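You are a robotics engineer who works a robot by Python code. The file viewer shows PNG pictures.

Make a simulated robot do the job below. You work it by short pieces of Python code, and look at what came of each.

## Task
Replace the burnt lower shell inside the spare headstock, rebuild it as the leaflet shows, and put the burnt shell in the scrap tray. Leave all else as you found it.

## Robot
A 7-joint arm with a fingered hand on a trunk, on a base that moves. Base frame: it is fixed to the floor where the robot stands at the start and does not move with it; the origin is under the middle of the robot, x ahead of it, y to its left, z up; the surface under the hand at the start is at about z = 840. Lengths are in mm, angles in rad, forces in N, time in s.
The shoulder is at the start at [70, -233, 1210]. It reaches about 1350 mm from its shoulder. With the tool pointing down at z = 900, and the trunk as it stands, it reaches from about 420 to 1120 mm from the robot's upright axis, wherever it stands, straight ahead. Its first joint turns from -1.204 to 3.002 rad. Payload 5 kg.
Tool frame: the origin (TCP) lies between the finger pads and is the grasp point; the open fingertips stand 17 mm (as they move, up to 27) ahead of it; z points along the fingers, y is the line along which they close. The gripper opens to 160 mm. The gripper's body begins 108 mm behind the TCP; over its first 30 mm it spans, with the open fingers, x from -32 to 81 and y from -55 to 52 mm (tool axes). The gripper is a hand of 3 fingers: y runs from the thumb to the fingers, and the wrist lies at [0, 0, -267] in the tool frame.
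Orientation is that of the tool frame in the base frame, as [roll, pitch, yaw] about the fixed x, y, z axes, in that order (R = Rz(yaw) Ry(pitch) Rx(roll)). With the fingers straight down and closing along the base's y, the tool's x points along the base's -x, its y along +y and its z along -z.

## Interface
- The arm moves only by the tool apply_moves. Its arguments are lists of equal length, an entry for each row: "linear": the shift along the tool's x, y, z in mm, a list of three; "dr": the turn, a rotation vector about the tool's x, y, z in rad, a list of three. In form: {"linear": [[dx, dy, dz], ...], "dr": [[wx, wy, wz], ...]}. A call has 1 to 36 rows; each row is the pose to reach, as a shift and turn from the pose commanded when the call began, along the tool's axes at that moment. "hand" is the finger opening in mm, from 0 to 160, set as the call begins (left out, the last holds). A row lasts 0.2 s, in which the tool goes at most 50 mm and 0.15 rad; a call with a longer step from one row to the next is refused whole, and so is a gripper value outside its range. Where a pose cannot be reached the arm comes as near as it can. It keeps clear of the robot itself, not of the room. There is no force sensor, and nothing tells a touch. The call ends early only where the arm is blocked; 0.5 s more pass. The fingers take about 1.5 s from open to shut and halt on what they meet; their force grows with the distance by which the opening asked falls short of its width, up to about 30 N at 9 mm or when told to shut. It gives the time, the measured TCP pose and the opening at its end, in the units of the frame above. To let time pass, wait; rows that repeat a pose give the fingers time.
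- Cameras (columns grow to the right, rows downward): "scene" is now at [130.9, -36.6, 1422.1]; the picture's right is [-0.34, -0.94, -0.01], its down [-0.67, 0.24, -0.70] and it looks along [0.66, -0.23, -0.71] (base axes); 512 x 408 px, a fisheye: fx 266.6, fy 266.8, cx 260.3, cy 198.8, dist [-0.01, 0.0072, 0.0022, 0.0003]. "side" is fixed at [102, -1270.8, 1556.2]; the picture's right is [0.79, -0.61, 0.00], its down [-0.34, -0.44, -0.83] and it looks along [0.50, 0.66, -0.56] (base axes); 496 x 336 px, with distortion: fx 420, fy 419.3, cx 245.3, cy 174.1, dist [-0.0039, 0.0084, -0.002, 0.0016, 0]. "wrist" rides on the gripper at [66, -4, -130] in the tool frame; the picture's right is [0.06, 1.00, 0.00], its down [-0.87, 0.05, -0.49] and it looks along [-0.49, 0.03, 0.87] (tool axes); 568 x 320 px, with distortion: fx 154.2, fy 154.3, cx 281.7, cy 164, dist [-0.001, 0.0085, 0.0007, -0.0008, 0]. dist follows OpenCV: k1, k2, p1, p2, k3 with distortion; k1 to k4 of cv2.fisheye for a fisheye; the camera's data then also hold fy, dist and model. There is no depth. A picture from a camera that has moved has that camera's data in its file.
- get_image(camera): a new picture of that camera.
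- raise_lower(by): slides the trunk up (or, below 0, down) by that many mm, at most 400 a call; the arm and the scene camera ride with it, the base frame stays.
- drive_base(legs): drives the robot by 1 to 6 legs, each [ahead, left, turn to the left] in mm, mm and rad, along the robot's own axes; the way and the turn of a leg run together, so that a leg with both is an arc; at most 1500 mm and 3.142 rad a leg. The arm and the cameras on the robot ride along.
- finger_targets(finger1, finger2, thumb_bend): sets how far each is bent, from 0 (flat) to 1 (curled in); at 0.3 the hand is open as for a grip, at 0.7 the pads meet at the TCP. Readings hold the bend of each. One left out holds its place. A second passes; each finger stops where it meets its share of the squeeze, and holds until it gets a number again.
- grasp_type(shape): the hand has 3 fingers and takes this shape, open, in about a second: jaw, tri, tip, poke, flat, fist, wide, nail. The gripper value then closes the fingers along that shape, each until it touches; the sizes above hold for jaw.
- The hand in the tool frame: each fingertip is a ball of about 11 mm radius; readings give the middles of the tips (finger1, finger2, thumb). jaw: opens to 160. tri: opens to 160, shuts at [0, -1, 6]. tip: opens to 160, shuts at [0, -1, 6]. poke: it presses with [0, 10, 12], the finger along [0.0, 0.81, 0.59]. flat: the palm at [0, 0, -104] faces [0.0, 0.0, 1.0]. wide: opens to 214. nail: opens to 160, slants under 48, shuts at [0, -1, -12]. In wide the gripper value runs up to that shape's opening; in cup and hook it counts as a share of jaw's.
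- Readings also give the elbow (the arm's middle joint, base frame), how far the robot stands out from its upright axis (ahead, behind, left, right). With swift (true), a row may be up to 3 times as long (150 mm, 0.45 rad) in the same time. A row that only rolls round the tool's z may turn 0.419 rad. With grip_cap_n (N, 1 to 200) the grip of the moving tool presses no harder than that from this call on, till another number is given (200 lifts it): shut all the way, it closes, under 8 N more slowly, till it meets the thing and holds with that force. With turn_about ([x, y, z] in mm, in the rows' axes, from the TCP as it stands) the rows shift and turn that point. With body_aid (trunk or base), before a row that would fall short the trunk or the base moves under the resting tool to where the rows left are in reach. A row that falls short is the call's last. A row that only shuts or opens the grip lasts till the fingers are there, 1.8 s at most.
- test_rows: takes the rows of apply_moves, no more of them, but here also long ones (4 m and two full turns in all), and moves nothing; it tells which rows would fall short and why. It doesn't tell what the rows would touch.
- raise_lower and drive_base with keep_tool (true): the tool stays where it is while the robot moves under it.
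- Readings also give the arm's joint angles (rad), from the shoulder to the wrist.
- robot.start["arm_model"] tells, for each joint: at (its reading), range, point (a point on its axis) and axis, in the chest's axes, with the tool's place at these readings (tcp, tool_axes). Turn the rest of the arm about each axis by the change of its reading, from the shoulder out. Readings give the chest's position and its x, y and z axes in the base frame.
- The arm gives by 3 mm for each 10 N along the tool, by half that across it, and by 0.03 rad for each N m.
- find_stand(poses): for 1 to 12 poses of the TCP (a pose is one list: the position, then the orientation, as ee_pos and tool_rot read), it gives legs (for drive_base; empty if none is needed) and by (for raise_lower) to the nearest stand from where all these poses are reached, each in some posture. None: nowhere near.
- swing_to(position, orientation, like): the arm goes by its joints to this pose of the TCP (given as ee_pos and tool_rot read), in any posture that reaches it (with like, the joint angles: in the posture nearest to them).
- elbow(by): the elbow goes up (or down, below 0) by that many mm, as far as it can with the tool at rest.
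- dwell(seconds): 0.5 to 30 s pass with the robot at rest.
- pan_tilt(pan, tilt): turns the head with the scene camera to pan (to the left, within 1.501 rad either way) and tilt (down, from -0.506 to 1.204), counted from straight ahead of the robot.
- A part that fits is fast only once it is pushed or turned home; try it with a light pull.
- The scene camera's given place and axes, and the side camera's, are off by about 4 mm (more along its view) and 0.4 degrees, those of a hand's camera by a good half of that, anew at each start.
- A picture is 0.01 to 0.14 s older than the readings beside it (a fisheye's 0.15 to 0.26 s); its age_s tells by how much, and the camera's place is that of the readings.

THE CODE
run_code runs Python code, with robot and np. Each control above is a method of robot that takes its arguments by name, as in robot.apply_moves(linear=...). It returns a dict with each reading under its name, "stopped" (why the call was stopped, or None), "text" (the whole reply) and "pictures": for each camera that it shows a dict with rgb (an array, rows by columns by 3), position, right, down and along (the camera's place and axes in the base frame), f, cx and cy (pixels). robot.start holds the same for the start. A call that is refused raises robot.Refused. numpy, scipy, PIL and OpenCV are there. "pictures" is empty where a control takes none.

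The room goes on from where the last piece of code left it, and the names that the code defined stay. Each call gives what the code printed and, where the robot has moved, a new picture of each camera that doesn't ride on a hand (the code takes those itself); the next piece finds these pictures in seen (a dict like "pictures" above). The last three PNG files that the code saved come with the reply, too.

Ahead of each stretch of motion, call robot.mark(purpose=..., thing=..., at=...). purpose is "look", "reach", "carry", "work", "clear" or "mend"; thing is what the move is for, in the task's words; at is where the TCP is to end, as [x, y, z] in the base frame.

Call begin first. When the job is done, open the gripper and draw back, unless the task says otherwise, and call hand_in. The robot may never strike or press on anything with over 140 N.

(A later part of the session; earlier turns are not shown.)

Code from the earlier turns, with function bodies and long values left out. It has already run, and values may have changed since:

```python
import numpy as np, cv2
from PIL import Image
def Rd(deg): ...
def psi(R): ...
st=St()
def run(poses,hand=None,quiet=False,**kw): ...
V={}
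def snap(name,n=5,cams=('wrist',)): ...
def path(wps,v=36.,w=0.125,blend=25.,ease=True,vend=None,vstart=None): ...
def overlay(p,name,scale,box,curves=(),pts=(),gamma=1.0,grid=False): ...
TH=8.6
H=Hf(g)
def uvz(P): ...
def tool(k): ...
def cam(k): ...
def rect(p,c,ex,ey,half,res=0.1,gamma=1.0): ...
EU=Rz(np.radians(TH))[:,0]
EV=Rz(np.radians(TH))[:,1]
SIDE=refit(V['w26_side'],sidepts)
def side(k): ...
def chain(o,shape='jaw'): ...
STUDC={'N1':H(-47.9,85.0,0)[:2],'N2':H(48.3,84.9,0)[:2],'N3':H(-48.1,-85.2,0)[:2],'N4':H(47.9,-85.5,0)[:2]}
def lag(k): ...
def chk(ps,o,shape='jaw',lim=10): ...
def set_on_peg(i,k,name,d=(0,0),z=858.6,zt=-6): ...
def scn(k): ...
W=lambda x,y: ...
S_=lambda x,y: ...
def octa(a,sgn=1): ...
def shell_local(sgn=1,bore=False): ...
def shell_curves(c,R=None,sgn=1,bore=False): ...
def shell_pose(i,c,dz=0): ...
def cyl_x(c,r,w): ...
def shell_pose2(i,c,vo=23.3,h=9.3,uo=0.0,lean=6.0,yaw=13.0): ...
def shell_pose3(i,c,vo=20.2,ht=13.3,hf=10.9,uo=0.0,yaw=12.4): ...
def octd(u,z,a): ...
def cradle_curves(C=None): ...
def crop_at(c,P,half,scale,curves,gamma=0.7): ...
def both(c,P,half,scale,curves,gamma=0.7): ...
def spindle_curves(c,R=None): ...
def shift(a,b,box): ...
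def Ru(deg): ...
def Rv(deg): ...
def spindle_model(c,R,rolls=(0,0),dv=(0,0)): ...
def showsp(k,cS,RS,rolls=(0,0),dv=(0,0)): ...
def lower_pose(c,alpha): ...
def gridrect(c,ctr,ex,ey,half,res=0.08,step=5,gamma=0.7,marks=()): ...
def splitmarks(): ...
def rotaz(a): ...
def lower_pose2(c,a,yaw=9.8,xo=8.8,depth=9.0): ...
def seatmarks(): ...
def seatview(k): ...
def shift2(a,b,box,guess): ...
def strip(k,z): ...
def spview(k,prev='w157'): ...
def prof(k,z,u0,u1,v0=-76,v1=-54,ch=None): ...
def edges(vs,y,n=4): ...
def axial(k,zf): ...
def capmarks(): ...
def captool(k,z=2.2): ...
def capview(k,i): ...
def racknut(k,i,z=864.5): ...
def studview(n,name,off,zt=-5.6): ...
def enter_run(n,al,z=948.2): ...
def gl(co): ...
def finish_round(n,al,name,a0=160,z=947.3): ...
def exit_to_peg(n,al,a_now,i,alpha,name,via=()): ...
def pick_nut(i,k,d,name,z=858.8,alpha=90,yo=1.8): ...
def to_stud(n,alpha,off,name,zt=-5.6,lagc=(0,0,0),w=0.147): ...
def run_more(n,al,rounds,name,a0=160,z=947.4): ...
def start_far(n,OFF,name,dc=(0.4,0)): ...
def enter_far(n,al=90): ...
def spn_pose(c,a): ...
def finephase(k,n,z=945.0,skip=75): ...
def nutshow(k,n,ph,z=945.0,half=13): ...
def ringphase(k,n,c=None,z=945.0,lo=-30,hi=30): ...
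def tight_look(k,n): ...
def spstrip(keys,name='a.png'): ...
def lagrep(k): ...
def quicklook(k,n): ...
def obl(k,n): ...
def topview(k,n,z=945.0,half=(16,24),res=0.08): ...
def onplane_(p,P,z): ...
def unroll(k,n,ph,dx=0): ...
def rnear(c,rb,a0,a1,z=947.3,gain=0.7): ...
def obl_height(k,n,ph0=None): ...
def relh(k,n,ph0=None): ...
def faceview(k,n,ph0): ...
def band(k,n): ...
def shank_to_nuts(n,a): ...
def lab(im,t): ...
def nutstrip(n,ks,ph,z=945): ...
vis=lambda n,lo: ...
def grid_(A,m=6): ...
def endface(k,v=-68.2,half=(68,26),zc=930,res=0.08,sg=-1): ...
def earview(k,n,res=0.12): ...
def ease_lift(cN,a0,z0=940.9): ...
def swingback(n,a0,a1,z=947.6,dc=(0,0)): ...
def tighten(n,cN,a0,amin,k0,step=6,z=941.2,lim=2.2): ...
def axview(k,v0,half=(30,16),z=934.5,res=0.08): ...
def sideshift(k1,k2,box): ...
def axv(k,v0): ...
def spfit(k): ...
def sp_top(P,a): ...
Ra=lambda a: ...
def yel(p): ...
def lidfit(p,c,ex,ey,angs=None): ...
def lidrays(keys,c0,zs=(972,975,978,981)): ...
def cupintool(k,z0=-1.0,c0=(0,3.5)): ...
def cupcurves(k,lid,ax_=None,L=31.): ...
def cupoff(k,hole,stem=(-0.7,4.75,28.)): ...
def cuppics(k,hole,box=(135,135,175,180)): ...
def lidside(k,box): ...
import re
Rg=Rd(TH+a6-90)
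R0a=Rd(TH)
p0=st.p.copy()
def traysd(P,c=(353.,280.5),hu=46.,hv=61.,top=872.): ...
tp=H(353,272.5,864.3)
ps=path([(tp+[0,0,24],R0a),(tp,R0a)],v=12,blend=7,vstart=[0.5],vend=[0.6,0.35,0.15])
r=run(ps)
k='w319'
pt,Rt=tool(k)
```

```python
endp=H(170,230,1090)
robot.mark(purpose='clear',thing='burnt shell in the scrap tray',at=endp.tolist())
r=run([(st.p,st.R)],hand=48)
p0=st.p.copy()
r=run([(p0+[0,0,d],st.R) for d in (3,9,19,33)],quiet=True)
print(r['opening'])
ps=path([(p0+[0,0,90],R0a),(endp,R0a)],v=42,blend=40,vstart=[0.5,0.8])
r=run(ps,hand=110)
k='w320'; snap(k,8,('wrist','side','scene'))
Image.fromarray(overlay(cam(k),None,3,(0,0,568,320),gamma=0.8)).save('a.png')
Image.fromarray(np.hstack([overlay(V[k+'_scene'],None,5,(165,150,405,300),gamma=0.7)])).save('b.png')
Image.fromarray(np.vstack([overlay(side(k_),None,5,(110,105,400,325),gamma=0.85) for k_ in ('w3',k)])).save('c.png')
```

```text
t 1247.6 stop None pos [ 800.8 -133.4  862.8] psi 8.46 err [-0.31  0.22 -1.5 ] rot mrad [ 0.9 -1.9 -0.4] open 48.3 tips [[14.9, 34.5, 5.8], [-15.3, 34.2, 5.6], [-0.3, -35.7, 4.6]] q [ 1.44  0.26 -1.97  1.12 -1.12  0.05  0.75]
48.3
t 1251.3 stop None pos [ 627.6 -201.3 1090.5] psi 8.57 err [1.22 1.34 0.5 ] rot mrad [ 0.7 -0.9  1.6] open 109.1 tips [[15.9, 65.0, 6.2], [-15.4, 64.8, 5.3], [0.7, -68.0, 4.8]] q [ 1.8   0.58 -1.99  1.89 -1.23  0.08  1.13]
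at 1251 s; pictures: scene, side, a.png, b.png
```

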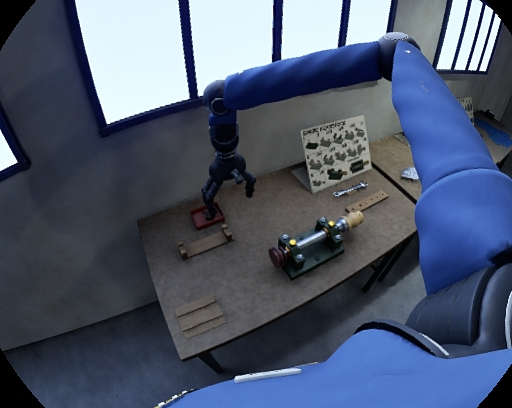

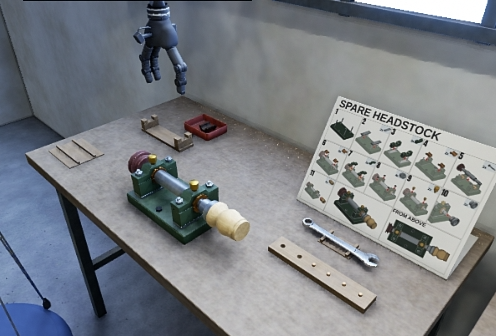

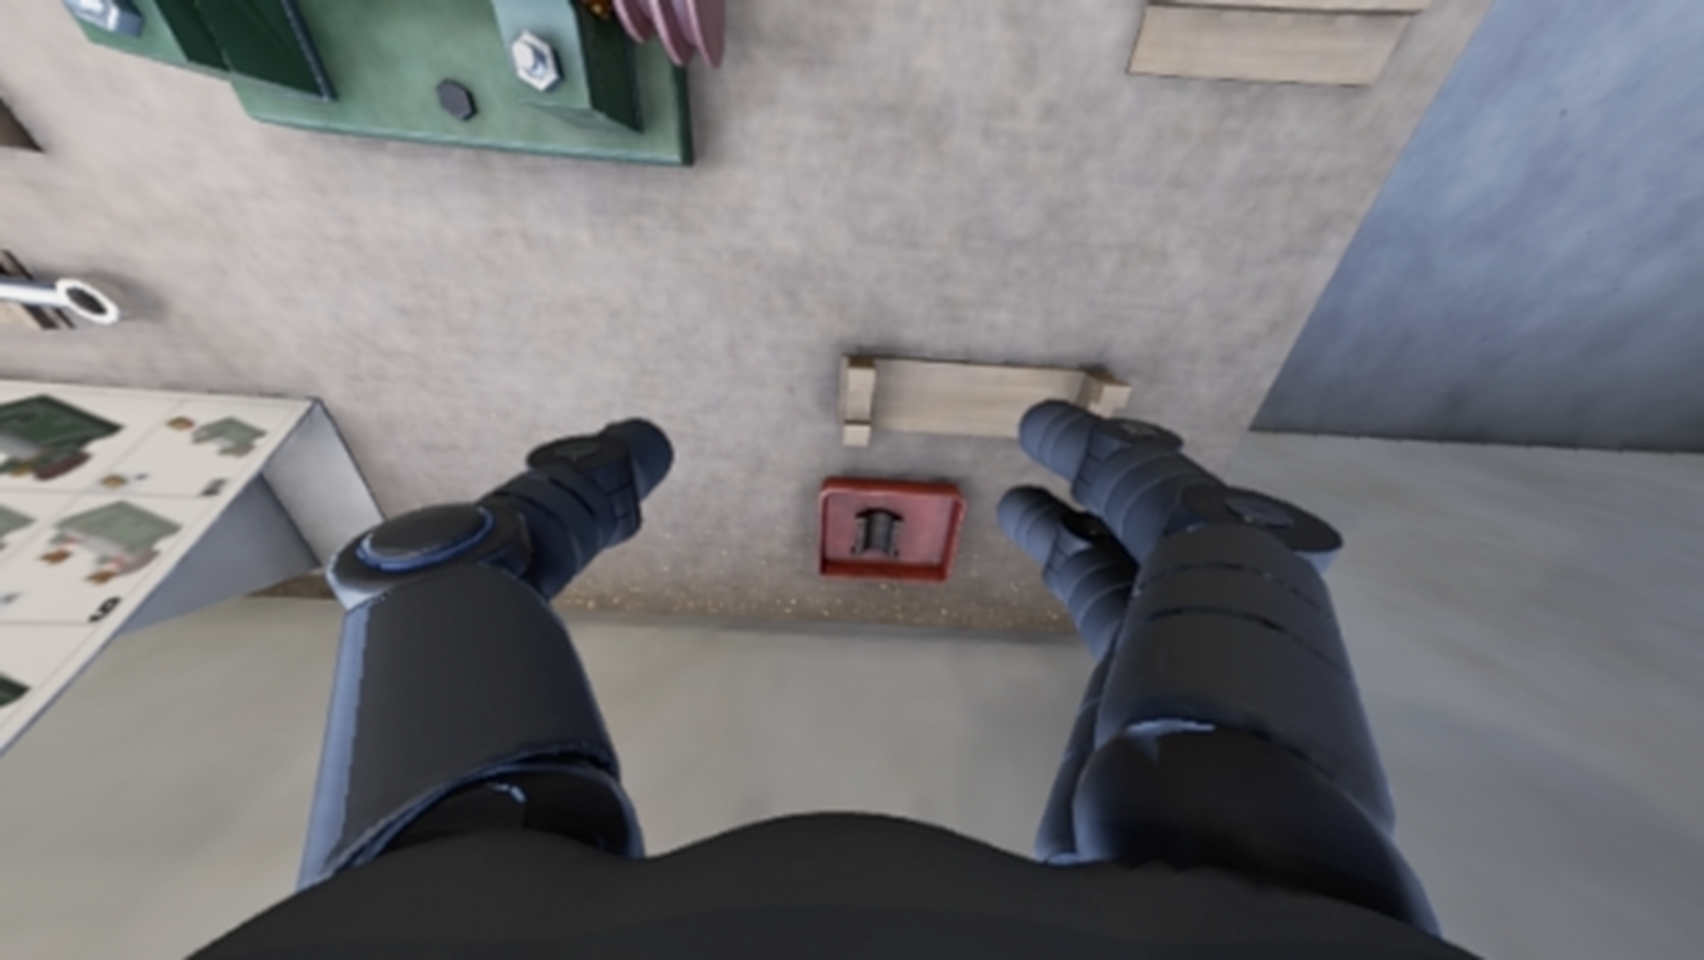

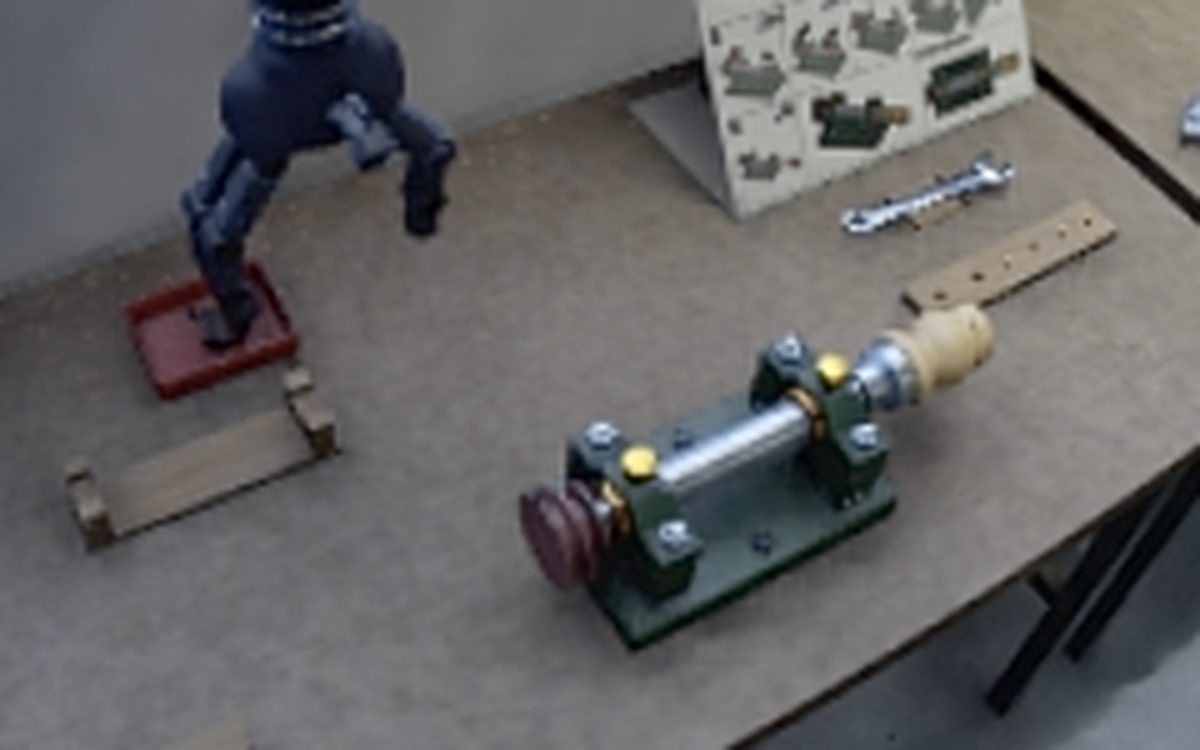

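```python
print([k for k in V if k.endswith('_side')][:8])
s0=dict(SIDE); s0['rgb']=robot.start['pictures']['side']['rgb']
Image.fromarray(np.hstack([overlay(c,None,7,(122,145,252,250),gamma=0.8) for c in (s0,side('w320'))])).save('a.png')
Image.fromarray(np.hstack([overlay(c,None,2,(0,70,496,336),gamma=0.9) for c in (s0,side('w320'))])).save('b.png')
print(lidside('w320',(185,172,201,188)),lidside('w320',(146,143,160,162)))
print([k for k in V if re.fullmatch(r'w2[6-9]\d',k)])
```

```text
['w3_side', 'w5_side', 'w6_side', 'w7_side', 'w8_side', 'w9_side', 'w11_side', 'w12_side']
(np.float64(194.13), np.float64(182.25)) (np.float64(152.25), np.float64(155.99))
['w260', 'w261', 'w262', 'w263', 'w266', 'w267', 'w268', 'w269', 'w271', 'w272', 'w273', 'w274', 'w276', 'w277', 'w279', 'w280', 'w281', 'w282', 'w285', 'w286', 'w287', 'w288', 'w289', 'w290', 'w291', 'w292', 'w293', 'w294', 'w295', 'w296', 'w297', 'w298', 'w299']
at 1251 s; pictures: a.png, b.png
```

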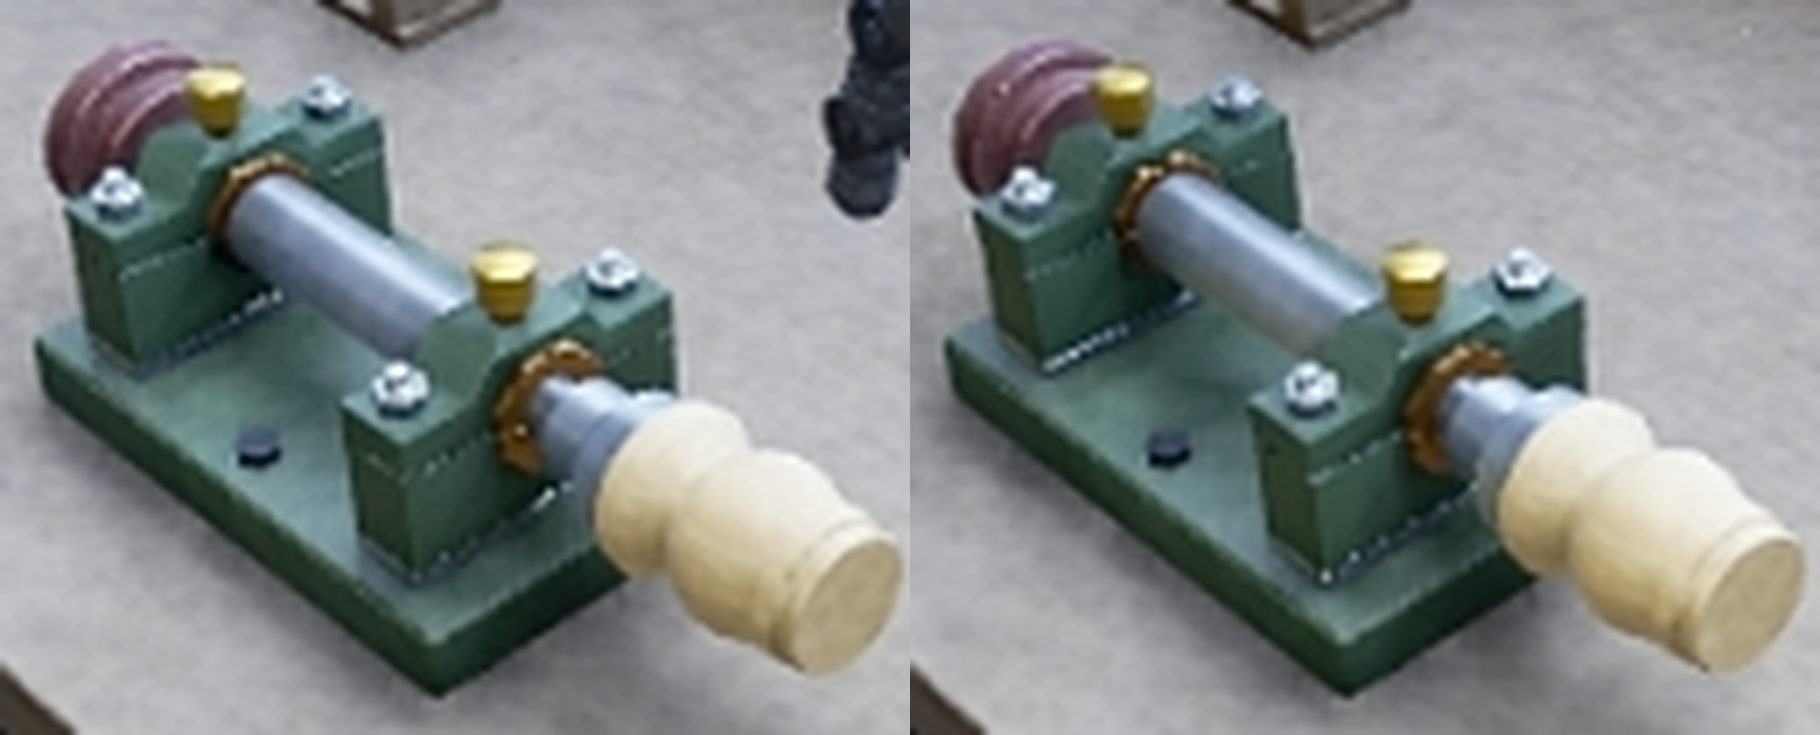

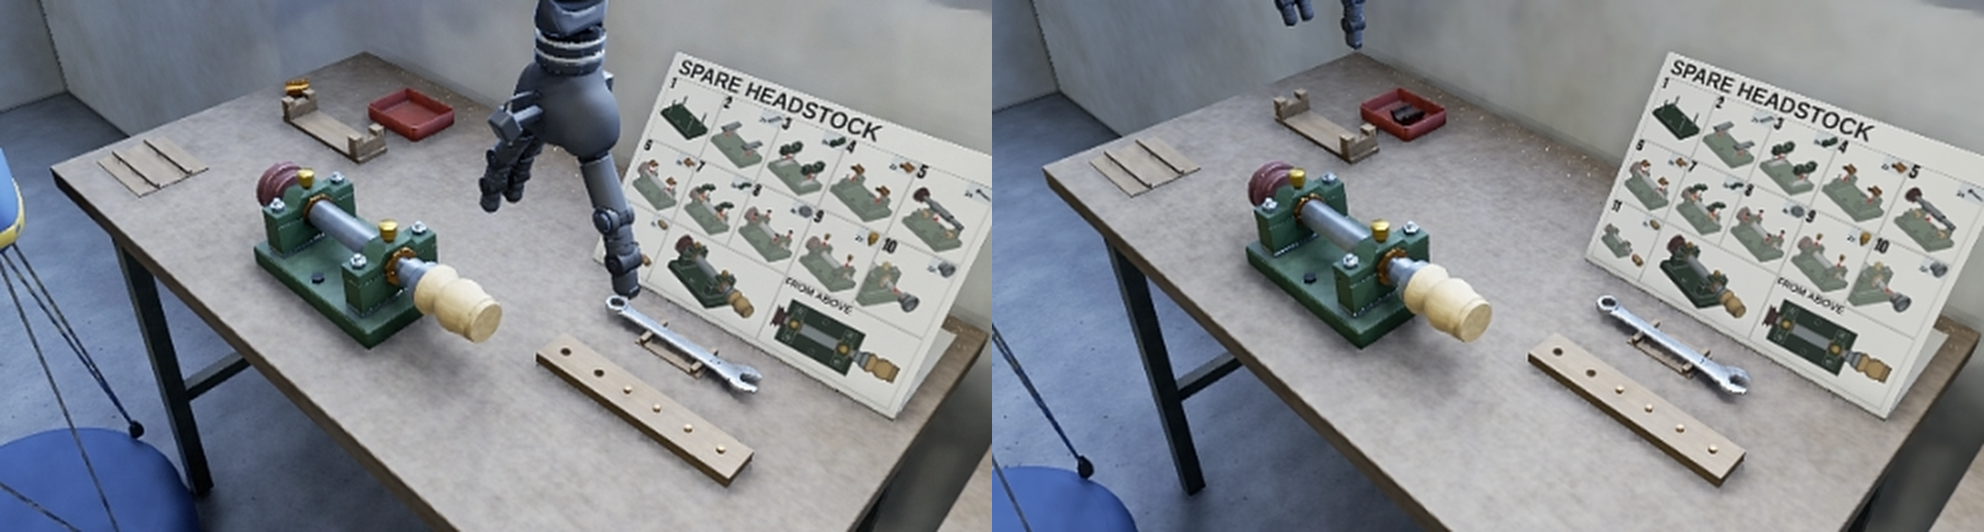

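```python
print({n:uvz(np.r_[STUDC[n],945]).round(1).tolist() for n in STUDC})
rows=[]
ks=['w281','w282','w285','w286','w287','w288','w293','w299','w304','w305','w308','w320']
for n in STUDC:
    row=[]
    for k in ks:
        im=np.ascontiguousarray(rect(cam(k),np.r_[STUDC[n],945.],EU,EV,15,0.2))
        cv2.putText(im,f'{n} {k}',(2,12),cv2.FONT_HERSHEY_SIMPLEX,0.4,(255,0,0),1); row.append(im)
    rows.append(np.hstack(row))
Image.fromarray(np.vstack(rows)).save('a.png')
```

```text
{'N1': [-47.9, 85.0, 945.0], 'N2': [48.3, 84.9, 945.0], 'N3': [-48.1, -85.2, 945.0], 'N4': [47.9, -85.5, 945.0]}
at 1251 s; pictures: a.png
```

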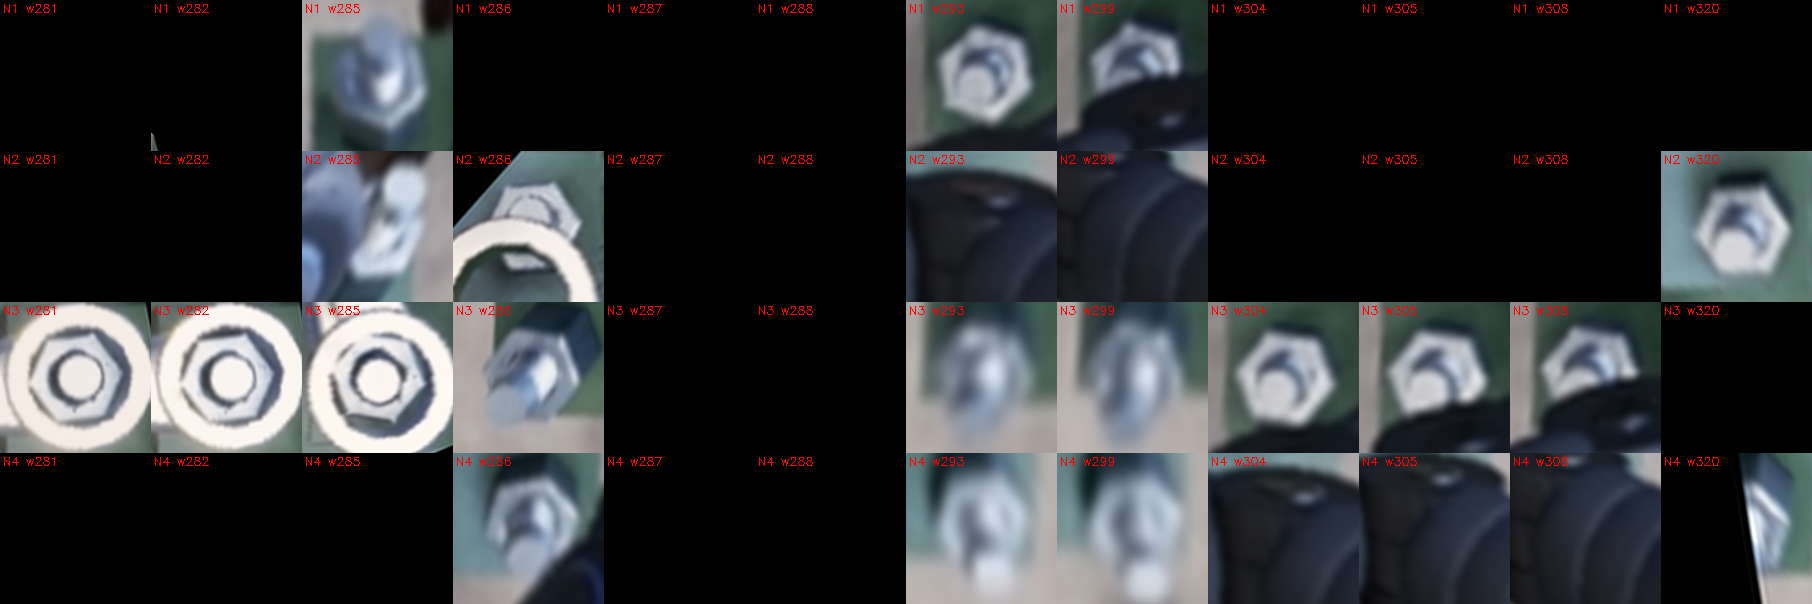

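Request:
hand_in()

```text
Handed in.
```

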